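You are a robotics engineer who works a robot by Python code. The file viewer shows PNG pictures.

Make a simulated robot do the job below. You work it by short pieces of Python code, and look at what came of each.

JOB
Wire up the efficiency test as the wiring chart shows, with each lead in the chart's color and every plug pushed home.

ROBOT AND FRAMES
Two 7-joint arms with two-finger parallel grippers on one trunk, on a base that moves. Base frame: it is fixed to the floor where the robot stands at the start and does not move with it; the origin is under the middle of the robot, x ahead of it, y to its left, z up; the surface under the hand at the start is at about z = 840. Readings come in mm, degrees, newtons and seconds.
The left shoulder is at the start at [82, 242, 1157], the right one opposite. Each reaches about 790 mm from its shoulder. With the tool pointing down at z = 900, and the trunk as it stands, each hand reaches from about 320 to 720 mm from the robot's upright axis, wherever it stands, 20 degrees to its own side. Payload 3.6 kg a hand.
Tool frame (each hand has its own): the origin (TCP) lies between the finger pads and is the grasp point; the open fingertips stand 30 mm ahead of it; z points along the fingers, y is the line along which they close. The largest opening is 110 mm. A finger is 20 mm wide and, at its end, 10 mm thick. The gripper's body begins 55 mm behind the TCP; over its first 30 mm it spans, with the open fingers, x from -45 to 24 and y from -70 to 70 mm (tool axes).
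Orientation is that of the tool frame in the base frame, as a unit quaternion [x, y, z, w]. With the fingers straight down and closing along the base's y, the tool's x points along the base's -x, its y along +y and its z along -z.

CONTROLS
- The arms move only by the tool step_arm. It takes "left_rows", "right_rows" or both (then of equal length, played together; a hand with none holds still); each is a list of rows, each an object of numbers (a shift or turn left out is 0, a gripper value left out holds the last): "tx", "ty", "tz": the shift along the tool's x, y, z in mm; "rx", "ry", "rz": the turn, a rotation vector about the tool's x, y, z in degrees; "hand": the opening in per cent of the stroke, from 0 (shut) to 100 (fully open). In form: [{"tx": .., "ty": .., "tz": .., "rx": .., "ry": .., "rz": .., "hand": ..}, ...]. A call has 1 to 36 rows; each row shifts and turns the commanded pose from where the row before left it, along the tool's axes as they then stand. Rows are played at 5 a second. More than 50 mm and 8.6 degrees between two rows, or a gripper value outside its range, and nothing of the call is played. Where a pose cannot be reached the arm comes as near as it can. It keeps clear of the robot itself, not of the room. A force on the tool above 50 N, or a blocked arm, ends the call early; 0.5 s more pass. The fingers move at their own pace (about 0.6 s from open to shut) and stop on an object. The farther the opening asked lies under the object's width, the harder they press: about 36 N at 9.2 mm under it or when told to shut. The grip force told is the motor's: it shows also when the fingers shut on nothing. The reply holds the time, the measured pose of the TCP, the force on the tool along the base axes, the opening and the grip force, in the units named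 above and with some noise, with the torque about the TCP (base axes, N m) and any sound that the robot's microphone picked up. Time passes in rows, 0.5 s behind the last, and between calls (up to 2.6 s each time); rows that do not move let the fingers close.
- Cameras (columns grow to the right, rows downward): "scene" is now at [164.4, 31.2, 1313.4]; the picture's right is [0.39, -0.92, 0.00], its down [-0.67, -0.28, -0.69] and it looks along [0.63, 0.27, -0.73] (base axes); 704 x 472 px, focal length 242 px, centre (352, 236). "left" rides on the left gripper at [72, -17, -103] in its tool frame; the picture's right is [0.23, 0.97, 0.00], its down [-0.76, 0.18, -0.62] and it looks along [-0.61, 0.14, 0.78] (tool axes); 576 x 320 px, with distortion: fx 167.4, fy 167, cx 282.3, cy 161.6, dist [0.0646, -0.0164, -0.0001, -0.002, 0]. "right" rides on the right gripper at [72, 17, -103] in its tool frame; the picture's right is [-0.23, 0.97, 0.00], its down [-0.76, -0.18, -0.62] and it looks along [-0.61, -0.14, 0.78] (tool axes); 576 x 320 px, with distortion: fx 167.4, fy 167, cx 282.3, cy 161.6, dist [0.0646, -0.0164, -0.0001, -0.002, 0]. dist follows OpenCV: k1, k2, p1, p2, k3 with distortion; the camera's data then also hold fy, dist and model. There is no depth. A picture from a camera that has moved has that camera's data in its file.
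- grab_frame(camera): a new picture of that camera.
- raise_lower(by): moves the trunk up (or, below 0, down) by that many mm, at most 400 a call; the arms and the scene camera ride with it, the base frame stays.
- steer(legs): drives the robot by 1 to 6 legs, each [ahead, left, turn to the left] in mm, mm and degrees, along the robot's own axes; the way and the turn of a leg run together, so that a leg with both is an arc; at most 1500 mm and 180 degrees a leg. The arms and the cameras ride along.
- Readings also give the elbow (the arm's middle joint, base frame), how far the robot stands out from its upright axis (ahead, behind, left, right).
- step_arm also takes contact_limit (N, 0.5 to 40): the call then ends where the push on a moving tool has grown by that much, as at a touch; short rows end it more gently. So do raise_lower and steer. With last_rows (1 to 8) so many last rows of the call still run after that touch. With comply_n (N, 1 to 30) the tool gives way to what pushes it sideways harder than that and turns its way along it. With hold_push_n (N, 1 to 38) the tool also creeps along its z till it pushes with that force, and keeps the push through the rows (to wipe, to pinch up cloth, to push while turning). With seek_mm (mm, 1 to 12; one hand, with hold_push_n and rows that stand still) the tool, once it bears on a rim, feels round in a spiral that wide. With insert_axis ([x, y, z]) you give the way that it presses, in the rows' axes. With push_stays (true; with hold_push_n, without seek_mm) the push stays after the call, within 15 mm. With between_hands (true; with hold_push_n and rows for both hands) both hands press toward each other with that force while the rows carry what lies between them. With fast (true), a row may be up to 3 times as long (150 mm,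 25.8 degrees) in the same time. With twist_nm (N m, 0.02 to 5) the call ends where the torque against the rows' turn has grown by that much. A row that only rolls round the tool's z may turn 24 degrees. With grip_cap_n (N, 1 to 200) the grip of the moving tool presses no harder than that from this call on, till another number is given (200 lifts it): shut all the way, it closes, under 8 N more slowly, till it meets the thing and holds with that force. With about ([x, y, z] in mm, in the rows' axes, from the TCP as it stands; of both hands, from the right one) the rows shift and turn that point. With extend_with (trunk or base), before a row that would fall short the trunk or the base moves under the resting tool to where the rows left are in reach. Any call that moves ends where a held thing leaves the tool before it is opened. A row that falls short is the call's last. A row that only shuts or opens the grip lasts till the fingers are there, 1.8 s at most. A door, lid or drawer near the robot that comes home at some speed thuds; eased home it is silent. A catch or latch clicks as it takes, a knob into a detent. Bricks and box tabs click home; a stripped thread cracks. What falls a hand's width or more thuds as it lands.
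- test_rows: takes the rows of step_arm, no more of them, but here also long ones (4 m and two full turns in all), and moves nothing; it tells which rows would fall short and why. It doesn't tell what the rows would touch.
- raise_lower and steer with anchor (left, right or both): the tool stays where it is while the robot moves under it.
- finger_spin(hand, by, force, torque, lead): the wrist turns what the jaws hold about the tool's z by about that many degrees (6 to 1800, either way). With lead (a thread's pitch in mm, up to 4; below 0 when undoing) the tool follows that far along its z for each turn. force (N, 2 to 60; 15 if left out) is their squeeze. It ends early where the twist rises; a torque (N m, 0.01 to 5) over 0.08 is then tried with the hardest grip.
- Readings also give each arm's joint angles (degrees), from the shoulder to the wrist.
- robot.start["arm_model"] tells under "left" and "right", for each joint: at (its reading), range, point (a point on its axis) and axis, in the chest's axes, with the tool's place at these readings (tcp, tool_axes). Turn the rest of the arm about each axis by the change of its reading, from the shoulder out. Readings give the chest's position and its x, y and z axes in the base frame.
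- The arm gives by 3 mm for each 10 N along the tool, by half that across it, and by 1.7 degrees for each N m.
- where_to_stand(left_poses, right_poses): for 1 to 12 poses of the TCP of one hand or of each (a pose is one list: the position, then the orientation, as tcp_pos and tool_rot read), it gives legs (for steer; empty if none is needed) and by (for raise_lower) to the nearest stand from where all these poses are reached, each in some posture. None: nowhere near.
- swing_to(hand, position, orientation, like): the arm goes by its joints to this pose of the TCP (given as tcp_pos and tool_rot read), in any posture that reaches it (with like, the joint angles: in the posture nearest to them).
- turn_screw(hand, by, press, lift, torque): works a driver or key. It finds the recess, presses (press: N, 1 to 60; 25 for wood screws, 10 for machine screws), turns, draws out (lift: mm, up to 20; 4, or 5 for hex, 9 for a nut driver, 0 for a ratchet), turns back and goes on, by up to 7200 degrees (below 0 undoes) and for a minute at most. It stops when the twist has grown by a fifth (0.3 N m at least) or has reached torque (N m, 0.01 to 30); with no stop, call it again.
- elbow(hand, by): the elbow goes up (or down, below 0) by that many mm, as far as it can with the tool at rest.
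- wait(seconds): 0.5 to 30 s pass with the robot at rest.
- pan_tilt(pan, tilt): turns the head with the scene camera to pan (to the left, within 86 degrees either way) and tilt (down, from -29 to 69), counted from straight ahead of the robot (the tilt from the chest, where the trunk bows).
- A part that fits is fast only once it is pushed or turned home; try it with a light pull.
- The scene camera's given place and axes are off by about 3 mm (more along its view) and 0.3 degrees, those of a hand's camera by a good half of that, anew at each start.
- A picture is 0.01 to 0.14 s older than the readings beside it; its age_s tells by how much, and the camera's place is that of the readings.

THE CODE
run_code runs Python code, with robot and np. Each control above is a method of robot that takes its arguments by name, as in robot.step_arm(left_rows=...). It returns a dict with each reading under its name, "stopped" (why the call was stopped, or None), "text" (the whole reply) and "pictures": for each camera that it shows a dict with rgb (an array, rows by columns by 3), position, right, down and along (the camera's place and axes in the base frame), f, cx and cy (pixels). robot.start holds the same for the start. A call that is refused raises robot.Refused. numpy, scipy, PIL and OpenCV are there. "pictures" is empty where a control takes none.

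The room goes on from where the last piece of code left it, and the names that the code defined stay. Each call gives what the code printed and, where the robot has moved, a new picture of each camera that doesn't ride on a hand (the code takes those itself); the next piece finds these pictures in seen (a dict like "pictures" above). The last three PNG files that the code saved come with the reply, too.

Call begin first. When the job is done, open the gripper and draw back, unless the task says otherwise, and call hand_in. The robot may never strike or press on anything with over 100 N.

Request:
begin()

```text
The code runs in /workdir/runs/start0.
time_s: 0.0
left_tcp_pos: [338.4, 310.4, 1086.8]
left_tool_rot: [-0.001, 1.0, 0.0, 0.0]
left_contact_force: [-0.7, -0.3, -0.7]
left_moment: [0.0, 0.0, 0.03]
left_finger_gap: 110.2
left_gripper_force: 0.0
left_joint angles: [104.1, 75.0, -66.8, 133.6, 163.7, -139.3, 115.7]
left_elbow: [185.6, 533.2, 1176.7]
right_tcp_pos: [410.8, 26.4, 1065.6]
right_tool_rot: [0.0, 1.0, 0.0, 0.0]
right_contact_force: [-0.2, 0.1, 0.2]
right_moment: [0.0, 0.0, -0.01]
right_finger_gap: 109.9
right_gripper_force: 0.0
right_joint angles: [121.7, 8.6, -95.5, 98.6, -100.9, 102.5, -123.9]
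right_elbow: [372.9, -258.2, 1268.9]
trunk travel left (down, up): [-273.0, 490.0]
robot x, y, heading: [2.2, -1.7, 0.2]
stands out: [470.0, 270.0, 605.0, 313.0]
chest position: [62.5, 0.3, 1160.1]
chest axes: [[0.9849, 0.0, -0.173], [0.0, 1.0, -0.0002], [0.173, 0.0002, 0.9849]]
head pan, tilt: [22.8, 46.7]
at 0 s; pictures: scene
```

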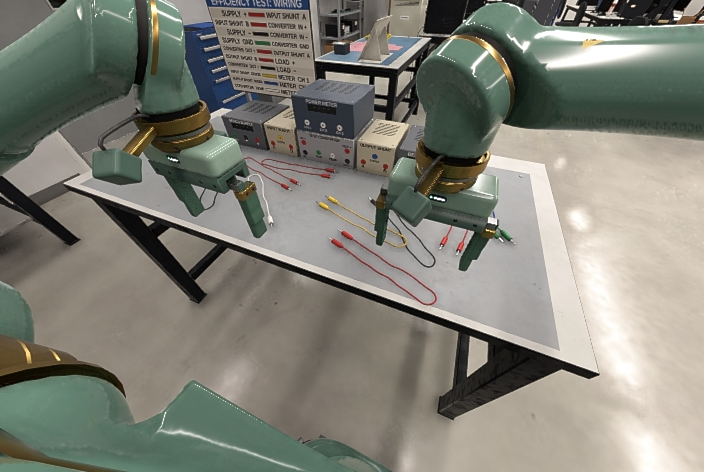

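```python
from PIL import Image
import json,time
print(robot.start.keys())
print(robot.start['arm_model'])
def save(p,name,scale=1,crop=None):
    im=Image.fromarray(p['rgb'])
    if crop: im=im.crop(crop)
    if scale!=1: im=im.resize((int(im.width*scale),int(im.height*scale)),Image.LANCZOS)
    im.save(name+'.png')
for c in ['scene','left','right']:
    r=robot.grab_frame(camera=c)
    p=r['pictures'][c]
    print({k:v for k,v in p.items() if k!='rgb'})
    save(p,c,2)
print(r.keys()); print(r['text'])
```

```text
dict_keys(['stopped', 'text', 'time_s', 'left_tcp_pos', 'left_tool_rot', 'left_contact_force', 'left_moment', 'left_finger_gap', 'left_gripper_force', 'left_joint angles', 'left_elbow', 'right_tcp_pos', 'right_tool_rot', 'right_contact_force', 'right_moment', 'right_finger_gap', 'right_gripper_force', 'right_joint angles', 'right_elbow', 'trunk travel left (down, up)', 'robot x, y, heading', 'stands out', 'chest position', 'chest axes', 'head pan, tilt', 'pictures', 'arm_model'])
{'left': {'at': [104.08, 74.98, -66.8, 133.61, 163.74, -139.29, 115.71], 'range': [[-66.0, 170.0], [-23.0, 147.0], [-147.0, 147.0], [2.0, 144.0], [-164.0, 164.0], [-164.0, 164.0], [-172.0, 172.0]], 'point': [[19.4, 173.5, 0.2], [19.4, 241.5, 0.2], [42.9, 331.9, 6.2], [120.1, 535.9, 37.5], [175.8, 474.2, 86.7], [250.3, 309.9, 163.0], [259.8, 309.9, 108.8]], 'axis': [[0.0, -1.0, -0.0002], [-0.2438, -0.0002, 0.9698], [-0.2514, -0.9658, -0.0634], [0.5931, -0.1019, -0.7987], [-0.3804, 0.8388, -0.3895], [-0.8553, 0.3746, 0.3579], [-0.1727, -0.0003, 0.985]], 'slides': [False, False, False, False, False, False, False], 'tcp': [283.2, 310.0, -24.1], 'tool_axes': [[-0.985, -0.0011, -0.1727], [-0.0011, 1.0, 0.0001], [0.1727, 0.0003, -0.985]]}, 'right': {'at': [121.7, 8.6, -95.46, 98.6, -100.92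, 102.52, -123.9], 'range': [[-66.0, 170.0], [-23.0, 147.0], [-147.0, 147.0], [2.0, 144.0], [-164.0, 164.0], [-164.0, 164.0], [-172.0, 172.0]], 'point': [[19.4, -173.9, 0.2], [19.4, -241.9, 0.1], [98.1, -255.9, 48.8], [286.9, -259.9, 162.3], [316.4, -168.2, 169.9], [326.0, 26.8, 154.2], [335.6, 26.8, 100.0]], 'axis': [[0.0, -1.0, -0.0002], [0.5259, 0.0002, -0.8506], [0.841, -0.1497, 0.5199], [-0.5114, 0.0939, 0.8542], [0.0489, 0.9956, -0.0801], [-0.6211, 0.4833, -0.6169], [0.1732, 0.0003, -0.9849]], 'slides': [False, False, False, False, False, False, False], 'tcp': [358.9, 26.8, -32.9], 'tool_axes': [[-0.9849, 0.0002, -0.1732], [0.0002, 1.0, 0.0003], [0.1732, 0.0003, -0.9849]]}}
{'position': array([ 164.4,   31.2, 1313.4]), 'right': array([ 0.3874, -0.9219,  0.    ]), 'down': array([-0.6713, -0.282 , -0.6854]), 'along': array([ 0.6319,  0.2655, -0.7281]), 'f': 241.9, 'cx': 352.0, 'cy': 236.0, 'age_s': 0.02}
{'position': array([ 266. ,  294.1, 1189.8]), 'right': array([-2.274e-01,  9.738e-01, -4.000e-04]), 'down': array([0.7626, 0.1783, 0.6218]), 'along': array([ 0.6057,  0.141 , -0.7831]), 'f': 167.4, 'cx': 282.3, 'cy': 161.6, 'fy': 167.0, 'dist': array([ 0.0646, -0.0164, -0.0001, -0.002 ,  0.    ]), 'model': 'radial', 'age_s': 0.037}
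{'position': array([ 340.4,   43.6, 1166.8]), 'right': array([ 0.2288,  0.9735, -0.0012]), 'down': array([ 0.7623, -0.1785,  0.622 ]), 'along': array([ 0.6054, -0.1432, -0.783 ]), 'f': 167.4, 'cx': 282.3, 'cy': 161.6, 'fy': 167.0, 'dist': array([ 0.0646, -0.0164, -0.0001, -0.002 ,  0.    ]), 'model': 'radial', 'age_s': 0.022}
dict_keys(['stopped', 'text', 'taken', 'pictures'])
taken
at 0 s; pictures: scene.png, left.png, right.png
```

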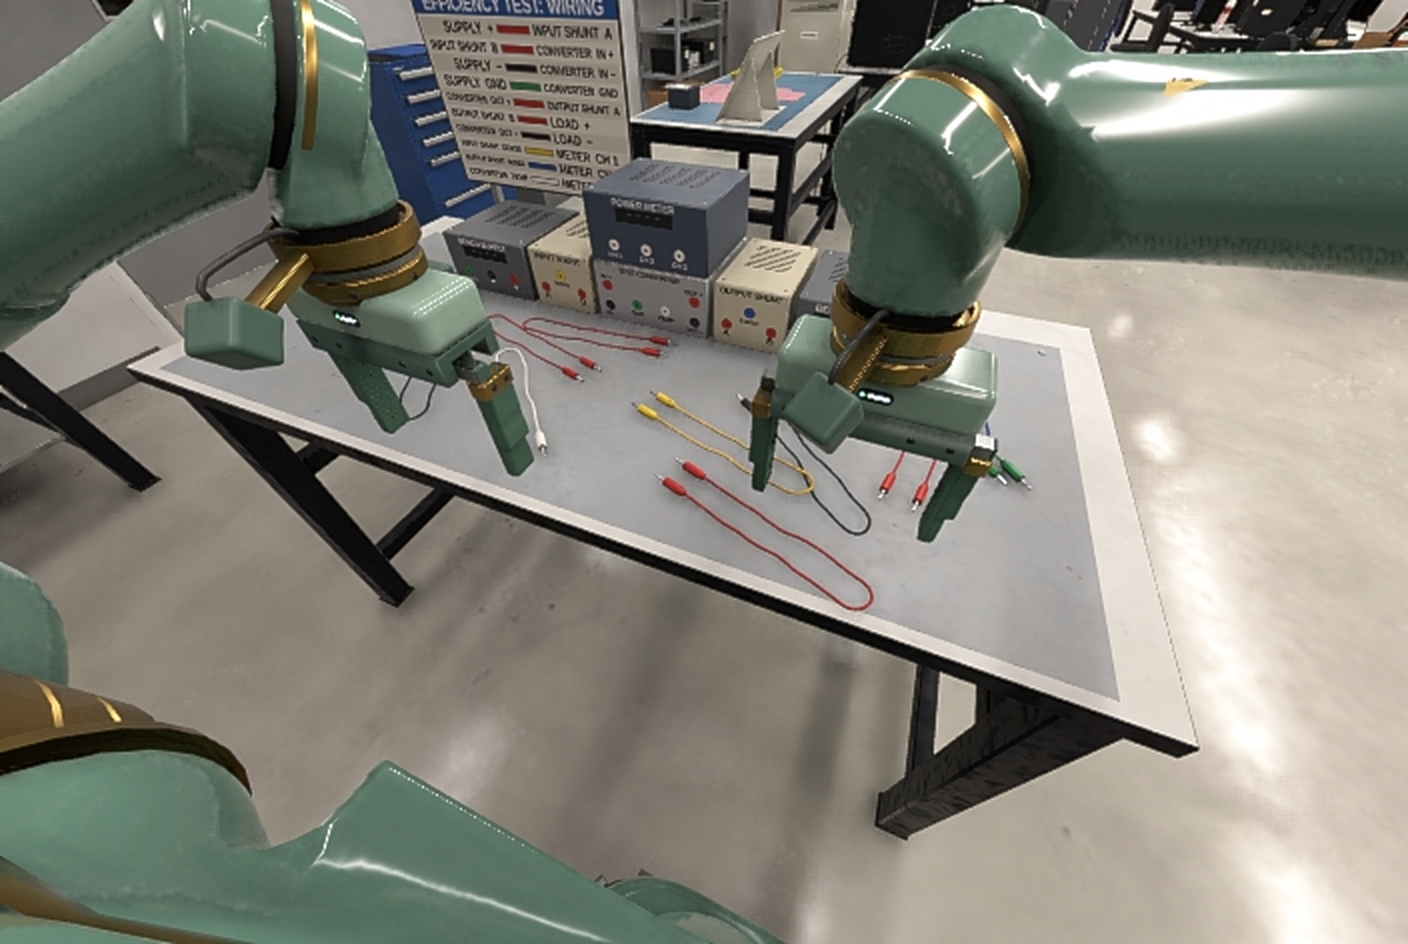

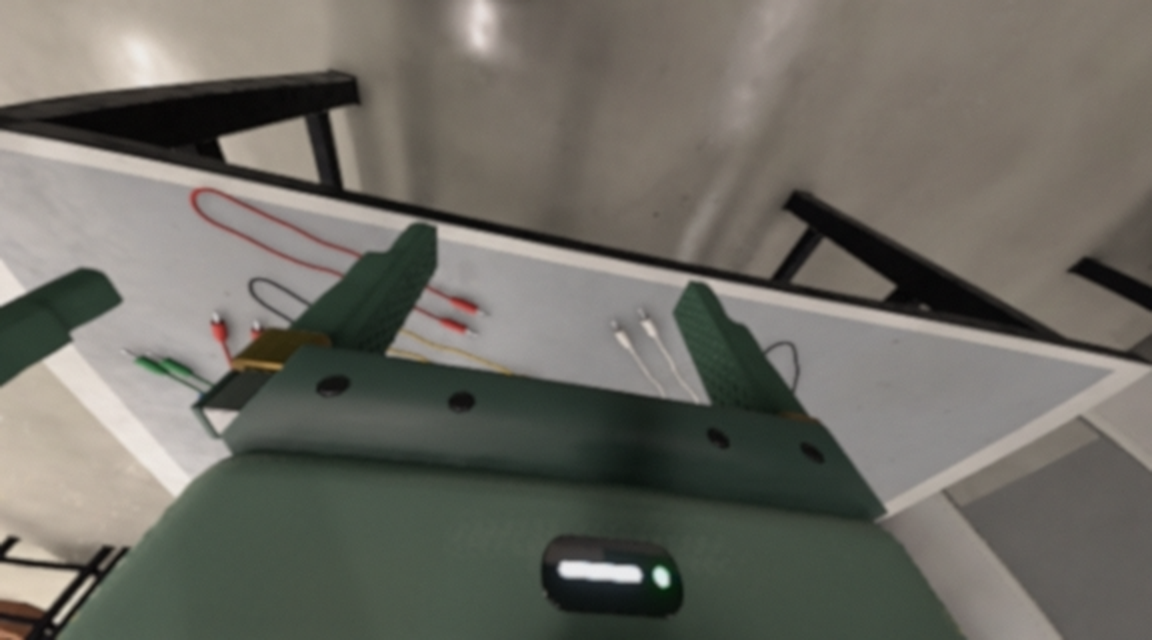

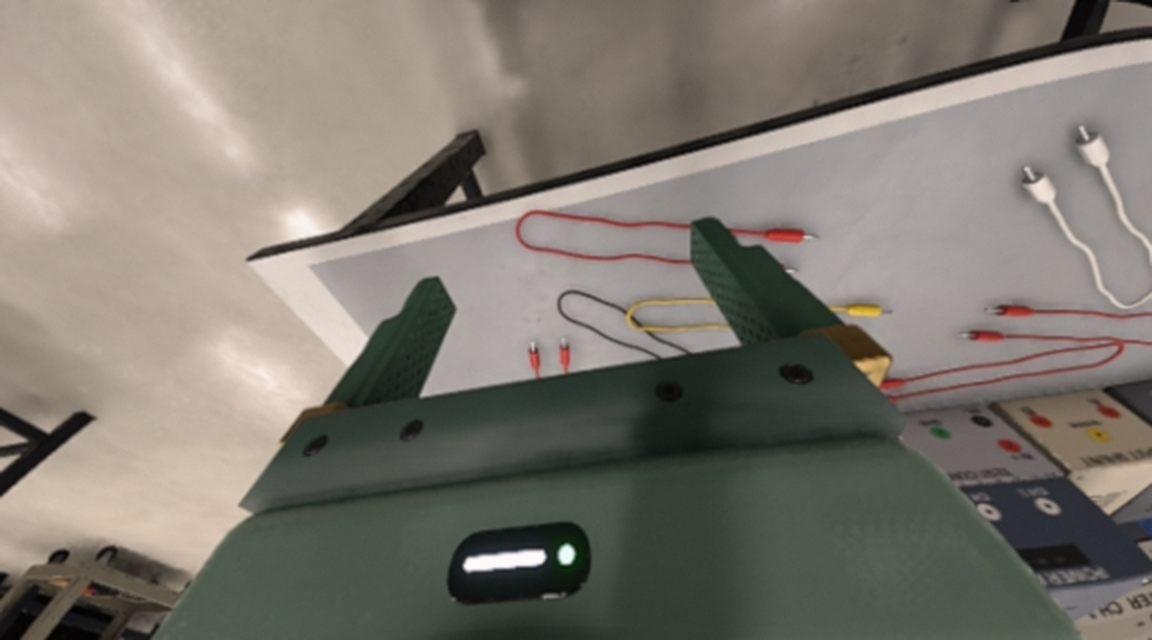

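```python
import cv2
from scipy.spatial.transform import Rotation as Rot
np.set_printoptions(precision=2,suppress=True,linewidth=150)
S=dict(robot.start)
def upd(r):
    for k,v in r.items():
        if k not in('pictures',): S[k]=v
    return r
def pose(h):
    return np.array(S[h+'_tcp_pos'],float), Rot.from_quat(S[h+'_tool_rot']).as_matrix()
def ray(p,u,v):
    if 'dist' in p:
        K=np.array([[p['f'],0,p['cx']],[0,p['fy'],p['cy']],[0,0,1]])
        x,y=cv2.undistortPointsIter(np.array([[[u,v]]],float),K,np.array(p['dist']),None,None,(3,100,1e-9))[0,0]
    else:
        x=(u-p['cx'])/p['f'];y=(v-p['cy'])/p['f']
    d=x*p['right']+y*p['down']+p['along']
    return np.array(p['position']),d/np.linalg.norm(d)
def onz(p,u,v,z=840):
    o,d=ray(p,u,v); return o+d*(z-o[2])/d[2]
def onplane(p,u,v,p0,n):
    o,d=ray(p,u,v); return o+d*((np.array(p0)-o)@n)/(d@n)
def proj(p,X):
    X=np.atleast_2d(X)-p['position']
    x=X@p['right']/(X@p['along']);y=X@p['down']/(X@p['along'])
    if 'dist' in p:
        k1,k2,p1,p2,k3=p['dist'];r2=x*x+y*y;c=1+k1*r2+k2*r2**2+k3*r2**3
        x,y=x*c+2*p1*x*y+p2*(r2+2*x*x),y*c+p1*(r2+2*y*y)+2*p2*x*y
    return np.squeeze(np.stack([p['cx']+p['f']*x,p['cy']+p.get('fy',p['f'])*y],-1))
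def tri(obs):
    A=np.zeros((3,3));b=np.zeros(3)
    for p,u,v in obs:
        o,d=ray(p,u,v);M=np.eye(3)-np.outer(d,d);A+=M;b+=M@o
    X=np.linalg.solve(A,b)
    return X,[proj(p,X)-np.array([u,v]) for p,u,v in obs]
def grab(c): return robot.grab_frame(camera=c)['pictures'][c]
p=grab('scene')
for n,(u,v) in dict(convL=(299,157),convR=(356,169),supL=(228,141),outR=(388,176),tblNL=(65,184),tblNR=(598,374),tblFR=(544,164),tblFL=(222,108),red1=(336,243),green=(508,237),white=(270,220)).items():
    print(n,onz(p,u,v))
```

```text
convL [883.76 556.54 840.  ]
convR [889.32 319.99 840.  ]
supL [883.33 906.79 840.  ]
outR [890.55 199.36 840.  ]
tblNL [ 422.45 1188.61  840.  ]
tblNR [ 436.36 -321.13  840.  ]
tblFR [1193.4  -314.11  840.  ]
tblFL [1173.48 1210.29  840.  ]
red1 [535.84 232.68 840.  ]
green [ 733.67 -182.66  840.  ]
white [542.27 444.9  840.  ]
at 0 s; pictures: none, as the robot has not moved
```

```python
def mkrows(p0,R0,p1,R1,step=40,astep=7.5,hand=None,n=None):
    p1=np.array(p1,float)
    rv=Rot.from_matrix(R0.T@R1).as_rotvec()
    if n is None: n=int(max(1,np.ceil(np.linalg.norm(p1-p0)/step),np.ceil(np.degrees(np.linalg.norm(rv))/astep)))
    rows=[];R=R0.copy();dR=Rot.from_rotvec(rv/n).as_matrix()
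    for i in range(n):
        t=R.T@((p1-p0)/n);a=np.degrees(rv/n)
        row=dict(tx=float(t[0]),ty=float(t[1]),tz=float(t[2]),rx=float(a[0]),ry=float(a[1]),rz=float(a[2]))
        if hand is not None: row['hand']=float(hand)
        rows.append(row);R=R@dR
    return rows
def st(h,r=None):
    print(h,'pos',S[h+'_tcp_pos'],'q',S[h+'_tool_rot'],'F',S[h+'_contact_force'],'M',S[h+'_moment'],'gap',S[h+'_finger_gap'],'gf',S[h+'_gripper_force'],'stop:',S['stopped'])
def step(h,rows,**kw):
    r=None
    for i in range(0,len(rows),36):
        r=upd(robot.step_arm(**{h+'_rows':rows[i:i+36]},**kw))
        if r['stopped']: break
    return r
def go(h,p1,R1=None,step_=40,astep=7.5,hand=None,quiet=False,**kw):
    p0,R0=pose(h)
    if R1 is None:R1=R0
    r=step(h,mkrows(p0,R0,p1,R1,step_,astep,hand),**kw)
    if not quiet or r['stopped']: st(h)
    return r
RD=np.diag([-1.,1,-1])
r=go('right',[380,-330,1080],RD)
print(r['text'])
r=go('left',[200,560,1090],RD)
print(r['text'])
```

```text
right pos [379.1, -331.8, 1079.7] q [0.0, 1.0, 0.002, 0.0] F [0.0, 0.4, -0.5] M [0.01, 0.01, -0.01] gap 109.9 gf 0.0 stop: None
time_s: 2.3
left_tcp_pos: [338.7, 310.1, 1086.8]
left_tool_rot: [-0.001, 1.0, 0.0, -0.001]
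left_contact_force: [0.1, -0.2, -0.8]
left_moment: [-0.01, -0.01, 0.03]
left_finger_gap: 110.2
left_gripper_force: 0.0
left_joint angles: [104.1, 74.9, -66.8, 133.5, 163.7, -139.3, 115.7]
left_elbow: [187.2, 536.8, 1176.0]
right_tcp_pos: [379.1, -331.8, 1079.7]
right_tool_rot: [0.0, 1.0, 0.002, 0.0]
right_contact_force: [0.0, 0.4, -0.5]
right_moment: [0.01, 0.01, -0.01]
right_finger_gap: 109.9
right_gripper_force: 0.0
right_joint angles: [139.5, 73.6, -111.2, 124.6, -112.7, 120.7, -171.0]
right_elbow: [176.9, -529.4, 1220.3]
right joints allow a turn about the tool's z of: [350.0, 0.0]
trunk travel left (down, up): [-273.0, 490.0]
robot x, y, heading: [2.2, -1.7, 0.2]
stands out: [434.0, 270.0, 605.0, 603.0]
chest position: [62.4, 0.1, 1160.1]
chest axes: [[0.9849, 0.0001, -0.1729], [-0.0001, 1.0, 0.0], [0.1729, 0.0001, 0.9849]]
head pan, tilt: [22.8, 46.7]
left pos [308.4, 363.8, 1088.5] q [0.0, 1.0, 0.002, 0.0] F [0.2, 0.6, 0.5] M [-0.03, 0.03, 0.02] gap 110.2 gf 0.0 stop: None
time_s: 4.7
left_tcp_pos: [308.4, 363.8, 1088.5]
left_tool_rot: [0.0, 1.0, 0.002, 0.0]
left_contact_force: [0.2, 0.6, 0.5]
left_moment: [-0.03, 0.03, 0.02]
left_finger_gap: 110.2
left_gripper_force: 0.0
left_joint angles: [137.4, 88.5, -100.8, 135.2, 163.0, -138.2, 102.5]
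left_elbow: [110.9, 553.3, 1180.6]
left hand out of reach, approached as far as the arm can: row 2 (row 2: joint 1, 5 at its end (1 is at the shoulder); short by 10.0 mm and 0.0 degrees)
right_tcp_pos: [380.7, -330.8, 1079.7]
right_tool_rot: [0.0, 1.0, 0.0, 0.0]
right_contact_force: [-0.4, 0.3, 0.0]
right_moment: [0.0, 0.06, 0.0]
right_finger_gap: 109.9
right_gripper_force: 0.0
right_joint angles: [136.8, 73.5, -109.6, 124.6, -113.7, 120.7, -170.8]
right_elbow: [177.2, -533.2, 1222.3]
left joints allow a turn about the tool's z of: [270.0, -70.0]
trunk travel left (down, up): [-273.0, 490.0]
robot x, y, heading: [2.3, -1.7, 0.2]
stands out: [435.0, 270.0, 619.0, 603.0]
chest position: [61.2, -0.7, 1164.8]
chest axes: [[0.9858, 0.0, -0.1681], [0.0, 1.0, 0.0], [0.1681, 0.0, 0.9858]]
head pan, tilt: [22.8, 46.7]
at 5 s; pictures: scene
```

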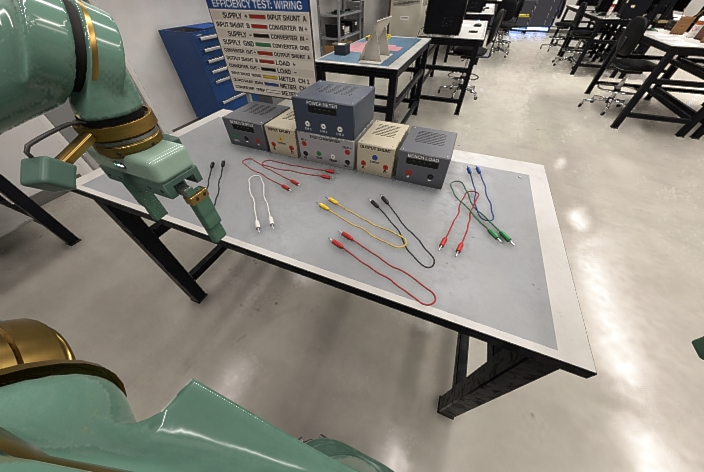

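```python
p0=grab('scene'); save(p0,'a',3.5,(180,70,560,320))
r=upd(robot.pan_tilt(pan=33,tilt=15))
p=grab('scene'); save(p,'b',2)
print({k:v for k,v in p.items() if k!='rgb'})
```

```text
{'position': array([ 166.8,   50.8, 1367.8]), 'right': array([ 0.54, -0.84, -0.  ]), 'down': array([-0.22, -0.14, -0.97]), 'along': array([ 0.81,  0.52, -0.26]), 'f': 241.9, 'cx': 352.0, 'cy': 236.0, 'age_s': 0.033}
at 6 s; pictures: scene, a.png, b.png
```

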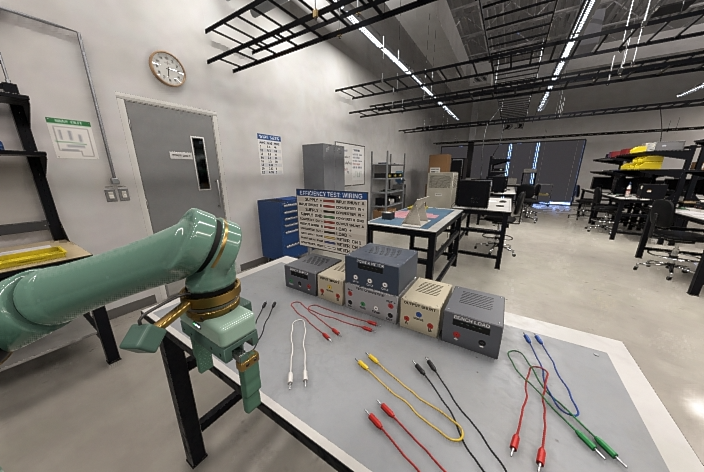

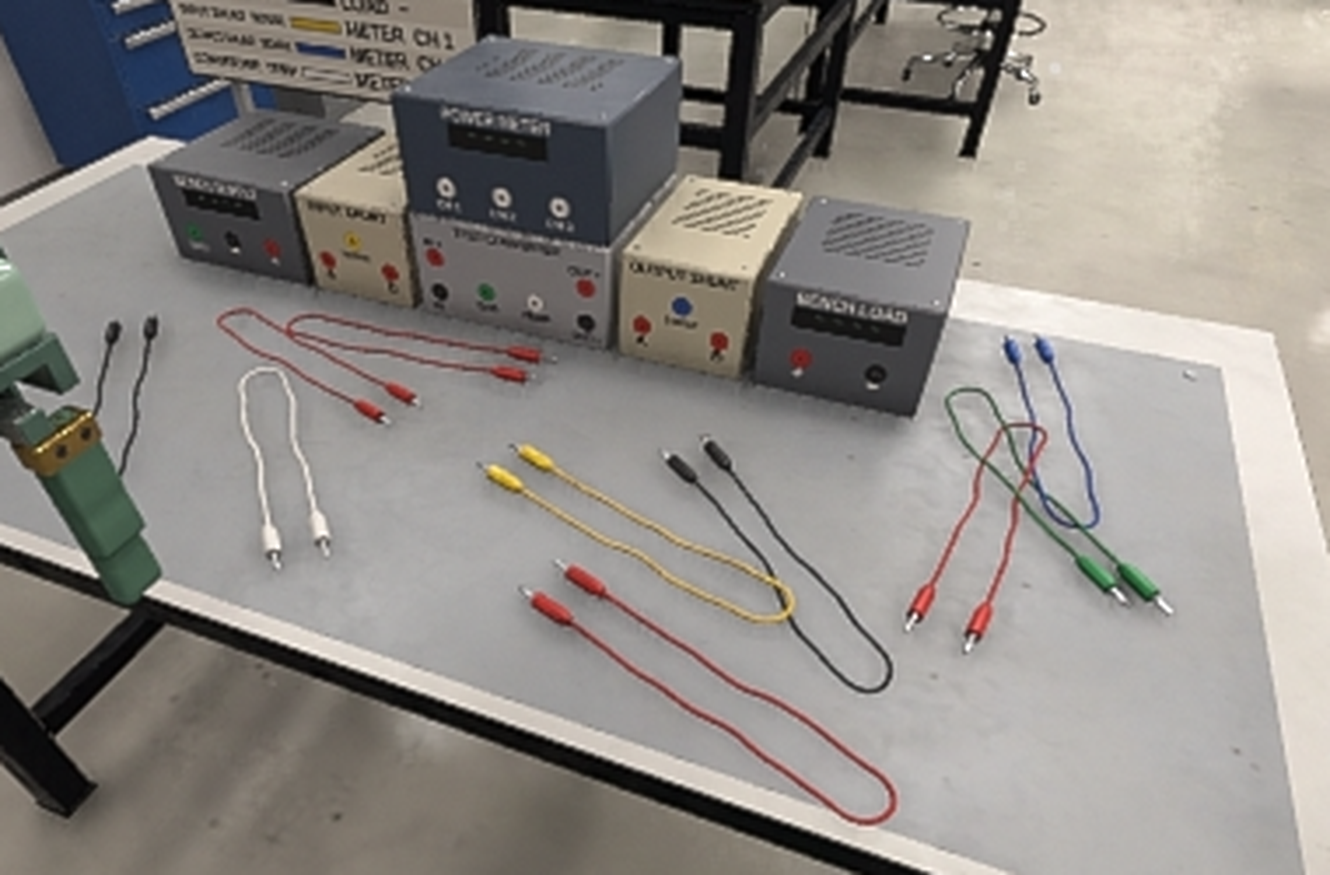

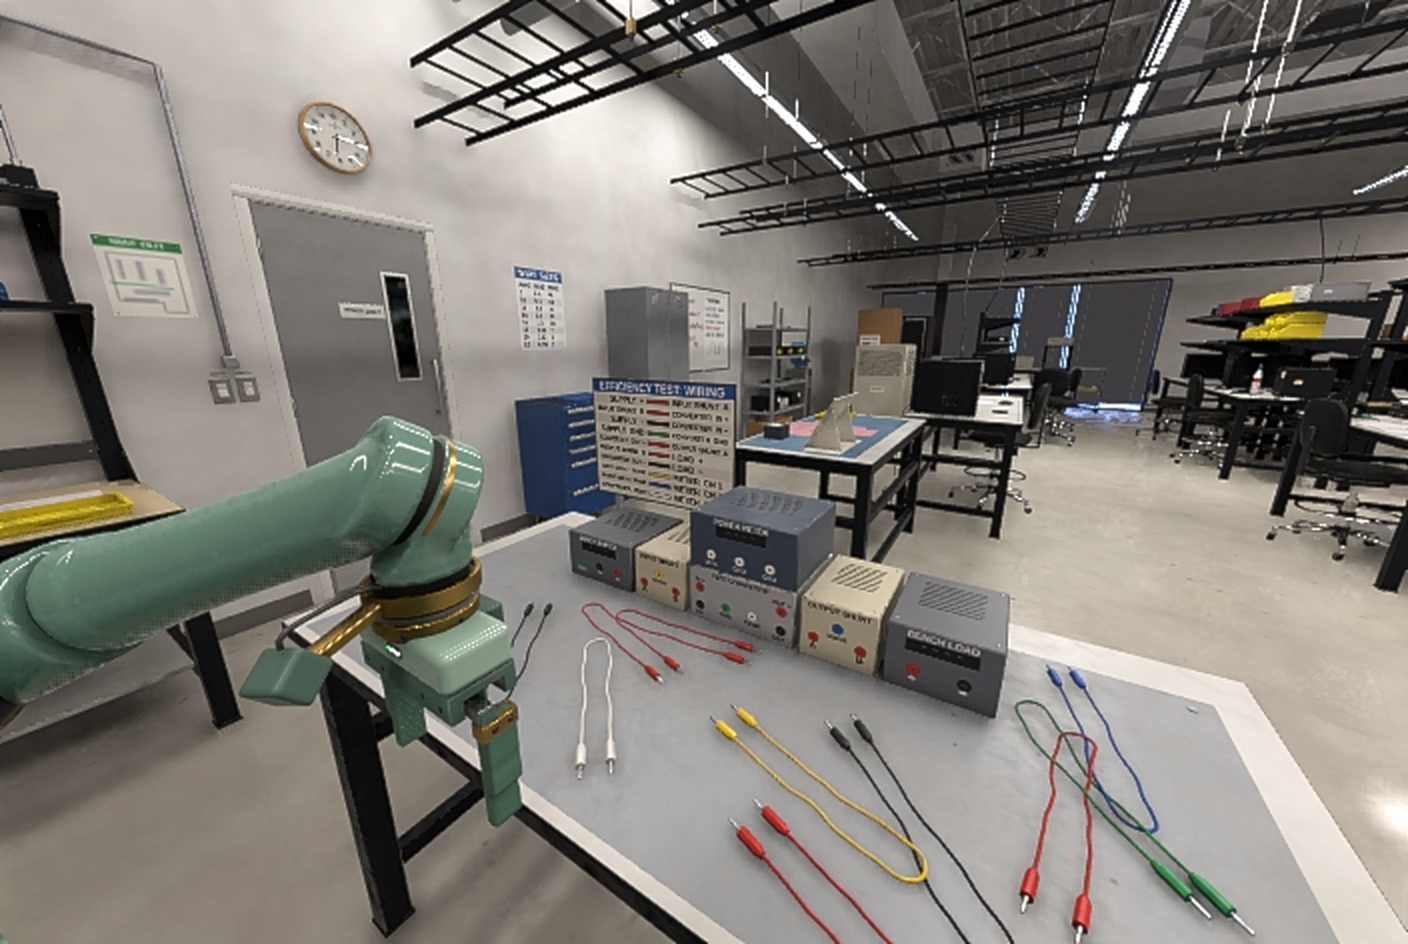

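```python
r=upd(robot.steer(legs=[[0,560,0]]))
print(r['text'])
r=upd(robot.pan_tilt(pan=0,tilt=35))
p1=grab('scene'); save(p1,'b',2)
print({k:v for k,v in p1.items() if k!='rgb'})
```

```text
time_s: 10.1
left_tcp_pos: [307.7, 922.2, 1088.0]
left_tool_rot: [-0.001, 1.0, 0.001, 0.0]
left_contact_force: [-0.5, 0.7, -0.3]
left_moment: [-0.03, 0.01, 0.04]
left_finger_gap: 110.2
left_gripper_force: 0.1
left_joint angles: [137.2, 88.6, -100.6, 135.2, 163.2, -138.4, 102.6]
left_elbow: [110.6, 1110.4, 1179.0]
right_tcp_pos: [379.7, 226.1, 1079.7]
right_tool_rot: [-0.001, 1.0, 0.0, 0.0]
right_contact_force: [0.8, 0.8, 0.2]
right_moment: [-0.04, 0.02, 0.02]
right_finger_gap: 109.9
right_gripper_force: 0.1
right_joint angles: [136.8, 73.5, -109.6, 124.6, -113.7, 120.7, -170.8]
right_elbow: [178.5, 26.4, 1228.0]
trunk travel left (down, up): [-278.0, 485.0]
robot x, y, heading: [-0.7, 559.8, -0.2]
stands out: [435.0, 270.0, 620.0, 602.0]
chest position: [62.0, 557.6, 1165.7]
chest axes: [[0.9858, 0.0014, -0.1679], [-0.0015, 1.0, -0.0005], [0.1679, 0.0007, 0.9858]]
head pan, tilt: [32.9, 14.9]
{'position': array([ 176.1,  557.3, 1335.8]), 'right': array([ 0., -1.,  0.]), 'down': array([-0.57, -0.  , -0.82]), 'along': array([ 0.82,  0.  , -0.57]), 'f': 241.9, 'cx': 352.0, 'cy': 236.0, 'age_s': 0.05}
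at 11 s; pictures: scene, b.png
```

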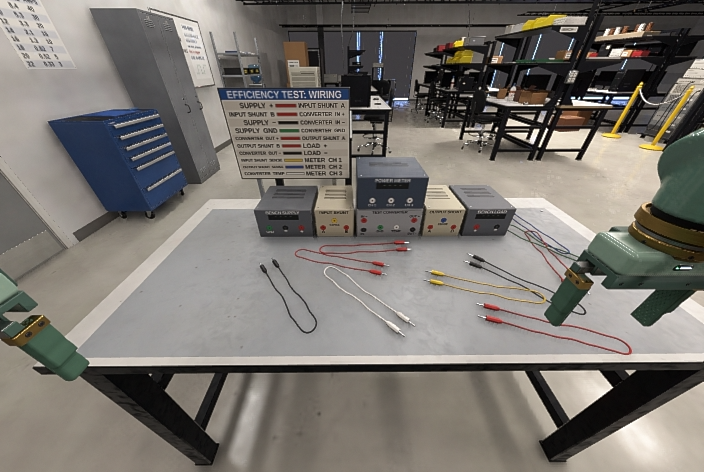

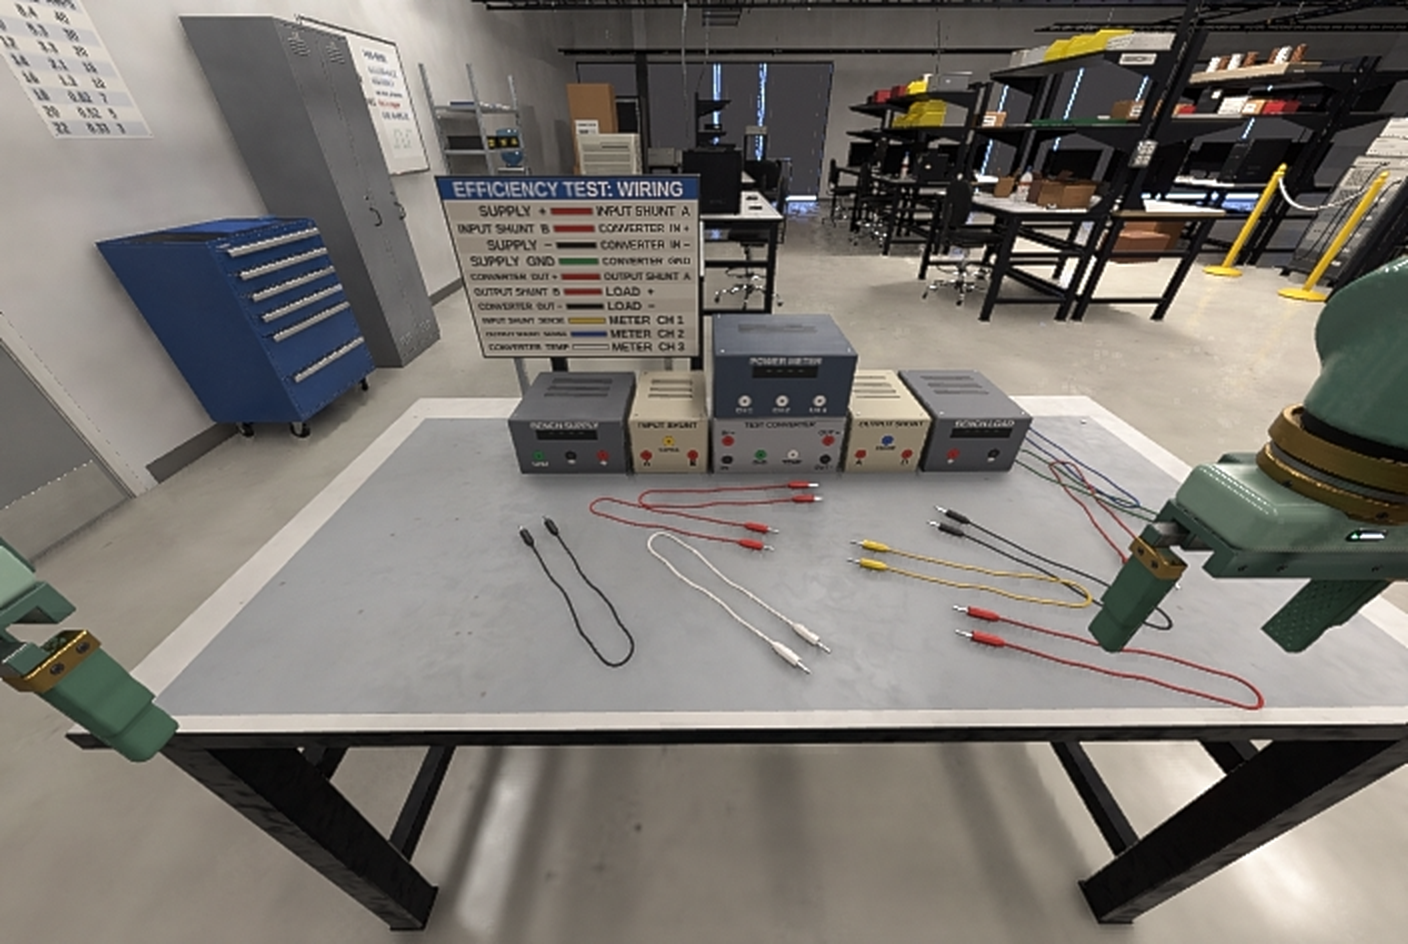

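```python
save(p1,'a',4,(200,80,530,250))
r=upd(robot.pan_tilt(pan=0,tilt=69))
p=grab('scene'); save(p,'b',1.5)
print({k:v for k,v in p.items() if k!='rgb'})
```

```text
{'position': array([ 144.1,  557.2, 1292.3]), 'right': array([ 0., -1.,  0.]), 'down': array([-0.93, -0.  , -0.36]), 'along': array([ 0.36,  0.  , -0.93]), 'f': 241.9, 'cx': 352.0, 'cy': 236.0, 'age_s': 0.047}
at 13 s; pictures: scene, a.png, b.png
```

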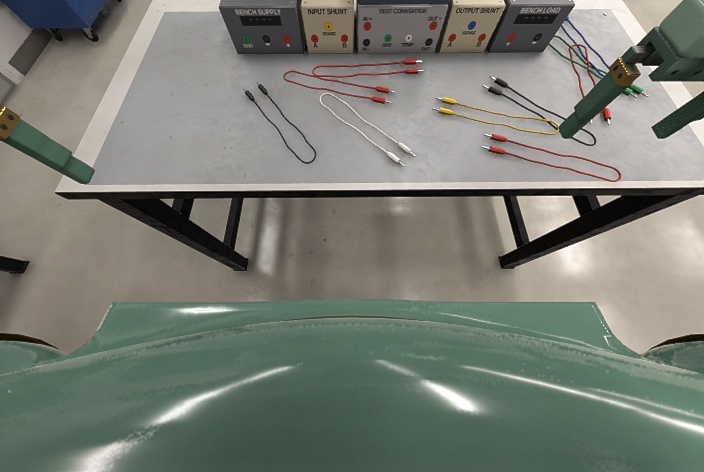

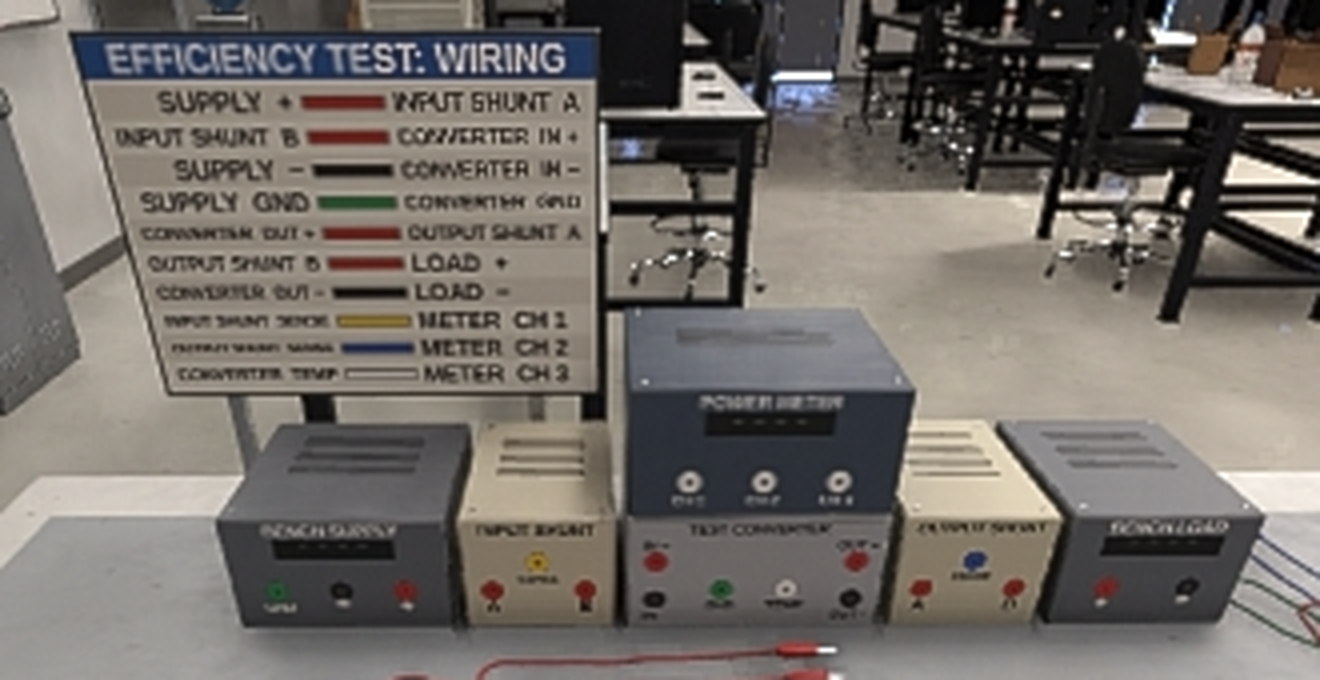

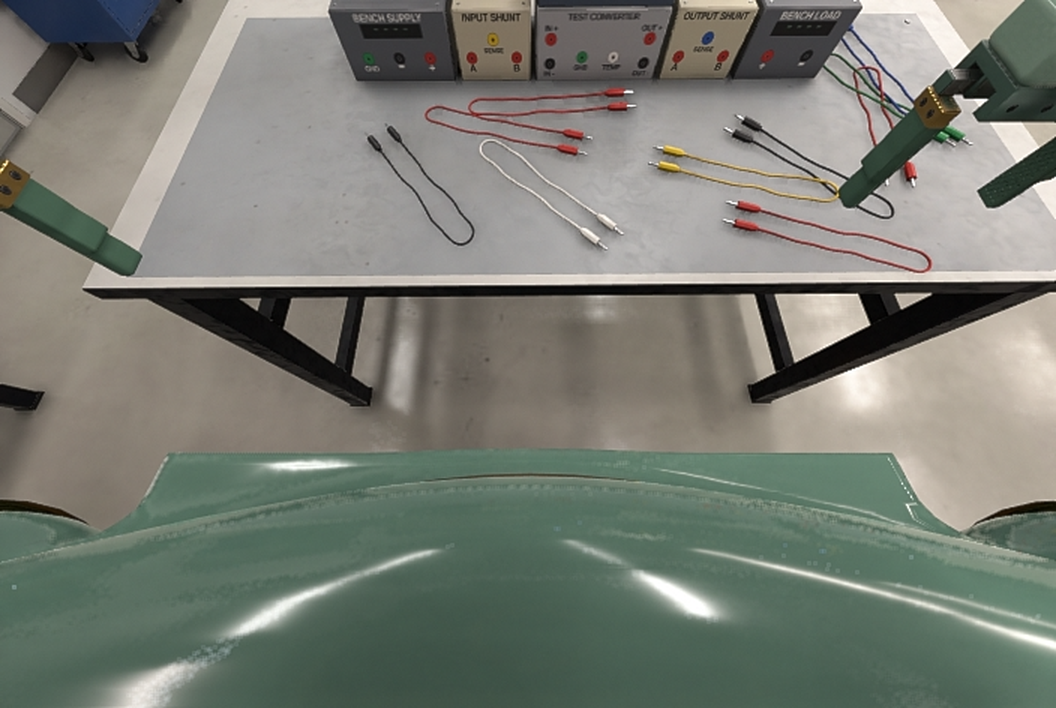

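```python
from scipy.optimize import least_squares
AM=robot.start['arm_model']
def _rot(a,t):
    K=np.array([[0,-a[2],a[1]],[a[2],0,-a[0]],[-a[1],a[0],0]]);return np.eye(3)+np.sin(t)*K+(1-np.cos(t))*K@K
MM={}
for h in('left','right'):
    m=AM[h];ax=np.array(m['axis']);ax/=np.linalg.norm(ax,axis=1)[:,None]
    MM[h]=dict(at=np.array(m['at']),pt=np.array(m['point']),ax=ax,tcp=np.array(m['tcp']),R=Rot.from_matrix(np.array(m['tool_axes']).T).as_matrix(),rng=np.array(m['range']))
def chest():
    return np.array(S['chest position'],float),Rot.from_matrix(np.array(S['chest axes']).T).as_matrix()
def fk(h,q,ch=None,full=False):
    m=MM[h];c,C=ch if ch is not None else chest()
    R=C.copy();t=c.copy();pts=[];axs=[]
    for i in range(7):
        pts.append(R@m['pt'][i]+t);axs.append(R@m['ax'][i])
        Ri=_rot(m['ax'][i],np.radians(q[i]-m['at'][i]))
        t=t+R@(m['pt'][i]-Ri@m['pt'][i]);R=R@Ri
    if full: return R@m['tcp']+t,R@m['R'],np.array(pts),np.array(axs)
    return R@m['tcp']+t,R@m['R']
for h in('left','right'):
    P,R,pts,axs=fk(h,S[h+'_joint angles'],full=True);print(P,pose(h)[0],np.degrees(Rot.from_matrix(R.T@pose(h)[1]).magnitude()));print(pts,S[h+'_elbow'])
def ik(h,P,R,q0,ch=None,iters=80,margin=4):
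    m=MM[h];q=np.array(q0,float);lo=m['rng'][:,0]+margin;hi=m['rng'][:,1]-margin
    q=np.clip(q,lo,hi)
    for it in range(iters):
        p,Rr,pts,axs=fk(h,q,ch,True)
        e=np.r_[(P-p)/300,Rot.from_matrix(R@Rr.T).as_rotvec()]
        if np.linalg.norm(e)<3e-4: return q,True
        J=np.vstack([np.cross(axs,p-pts).T/300,axs.T])
        free=np.ones(7,bool)
        for k in range(3):
            Jf=J*free
            dq=np.degrees(Jf.T@np.linalg.solve(Jf@Jf.T+2e-3*np.eye(6),e))
            bad=((q<=lo+1e-6)&(dq<0))|((q>=hi-1e-6)&(dq>0))
            if not bad.any():break
            free&=~bad
        s=min(1,20/max(1e-9,np.abs(dq).max()));q=np.clip(q+s*dq,lo,hi)
    return q,np.linalg.norm(e)<3e-3
def Rg(yaw,tilt,camback=True,roll=0):
    # tool leaning so that fingers point toward heading yaw; tilt from straight down
    t=np.radians(tilt);z=np.array([np.sin(t),0,-np.cos(t)]);x=np.array([-np.cos(t),0,-np.sin(t)])
    if not camback:x=-x
    R=np.stack([x,np.cross(z,x),z],1)
    return Rot.from_euler('z',yaw,degrees=True).as_matrix()@Rot.from_euler('x',roll,degrees=True).as_matrix()@R
def quat(R): return [float(v) for v in Rot.from_matrix(R).as_quat()]
for cb in(True,False):
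  for tl in (30,45):
    print(cb,tl,robot.where_to_stand(right_poses=[[850,400,890]+quat(Rg(0,tl,cb)),[850,400,1020]+quat(Rg(0,tl,cb))])['text'])
```

```text
[ 306.47  921.55 1088.37] [ 307.3  921.7 1088.5] 0.058067789873412004
[[  79.21  730.83 1161.83]
 [  79.12  798.83 1161.83]
 [  80.76  892.4  1163.3 ]
 [ 110.67 1110.09 1179.82]
 [ 186.1  1063.28 1217.89]
 [ 306.57  921.15 1278.34]
 [ 306.51  921.24 1223.32]] [110.6, 1110.4, 1179.0]
[ 379.53  226.01 1080.1 ] [ 380.   226.9 1080. ] 0.0832424091933544
[[  79.7   383.43 1161.85]
 [  79.81  315.43 1161.75]
 [ 101.1   225.71 1177.82]
 [ 177.68   24.21 1223.38]
 [ 256.42   76.19 1244.26]
 [ 379.78  226.12 1270.07]
 [ 379.75  226.06 1215.03]] [178.5, 26.4, 1228.0]
True 30 legs: [[225.0, 0.0, 0.0]]
by: 0.0
True 45 legs: [[150.0, 0.0, 0.0]]
by: -100.0
False 30 legs: [[225.0, 0.0, 0.0]]
by: 0.0
False 45 legs: [[150.0, 0.0, 0.0]]
by: -100.0
at 13 s; pictures: scene
```

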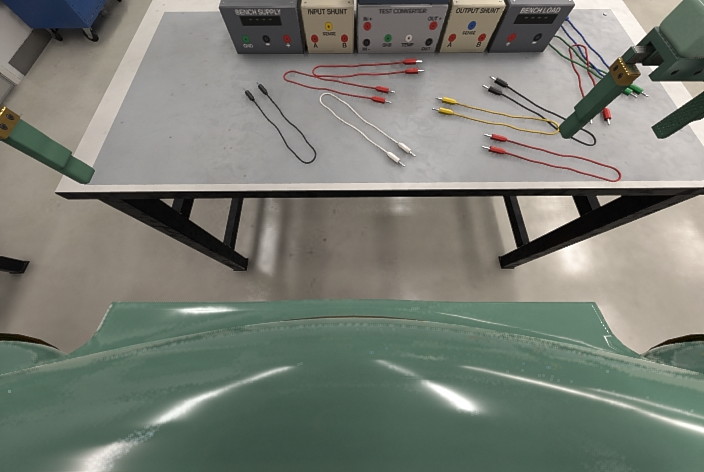

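```python
r=go('left',[340,930,1090],Rg(-90,0))
pl=grab('left'); save(pl,'a',2)
im=cv2.resize(pl['rgb'],None,fx=2,fy=2,interpolation=cv2.INTER_CUBIC)
for x in(100,200,300,400):
    pts=np.array([[x,560,z] for z in range(200,1000,20)]);uv=proj(pl,pts)
    for (u,v),P in zip(uv,pts): cv2.circle(im,(int(u*2),int(v*2)),3 if P[2]==840 else 1,(255,0,0),-1)
Image.fromarray(im[::-1,::-1]).save('a.png')
```

```text
left pos [340.5, 929.5, 1089.4] q [0.707, 0.707, 0.001, 0.001] F [-1.8, 0.5, -0.2] M [-0.01, -0.04, -0.02] gap 110.2 gf 0.0 stop: None
at 16 s; pictures: scene, a.png
```

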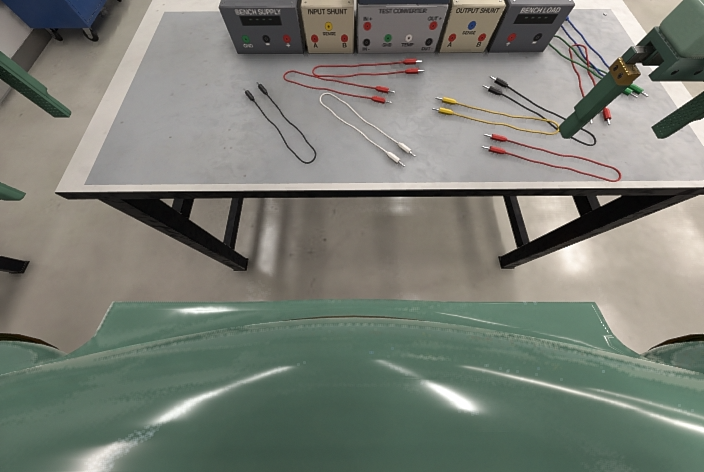

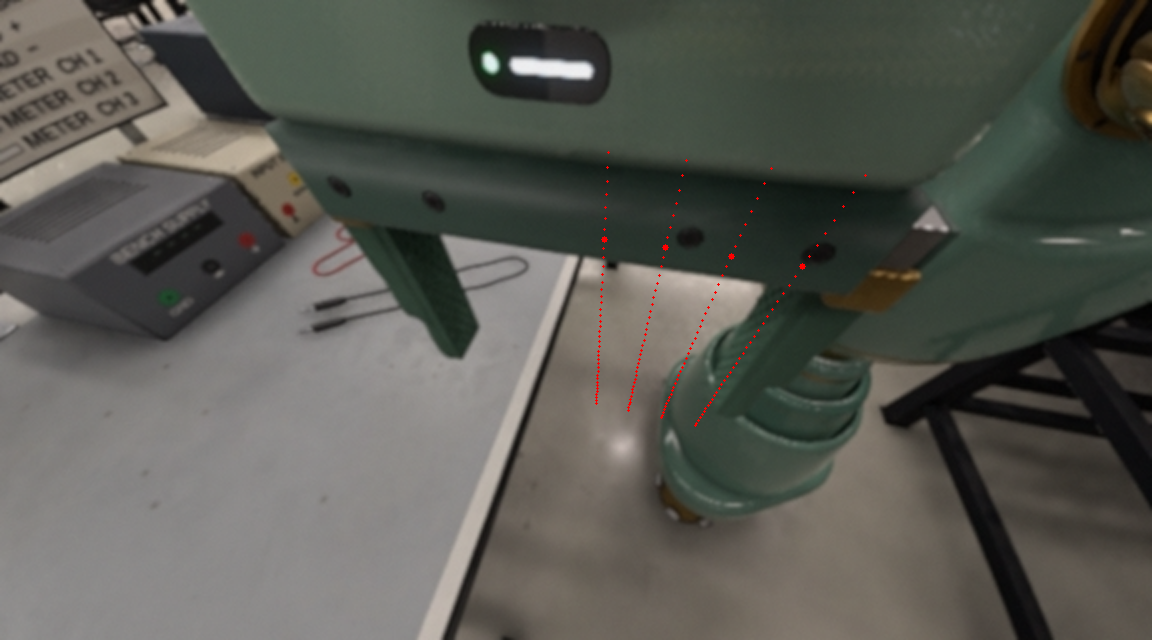

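```python
r=go('left',[400,880,1050],Rg(-100,35))
pl=grab('left')
im=cv2.resize(pl['rgb'],None,fx=2,fy=2,interpolation=cv2.INTER_CUBIC)
for x in(0,100,200,300,400):
    pts=np.array([[x,560,z] for z in range(200,1200,20)]);uv=proj(pl,pts)
    for (u,v),P in zip(uv,pts): cv2.circle(im,(int(u*2),int(v*2)),3 if P[2]==840 else 1,(255,0,0),-1)
Image.fromarray(im[::-1,::-1]).save('a.png')
print(S['left_joint angles'])
```

```text
left pos [400.4, 880.6, 1049.0] q [0.73, 0.613, -0.231, 0.194] F [0.0, 0.7, -1.1] M [0.01, -0.02, 0.02] gap 110.2 gf 0.1 stop: None
[110.0, 81.2, -94.4, 110.3, 157.7, -100.2, -40.3]
at 17 s; pictures: scene, a.png
```

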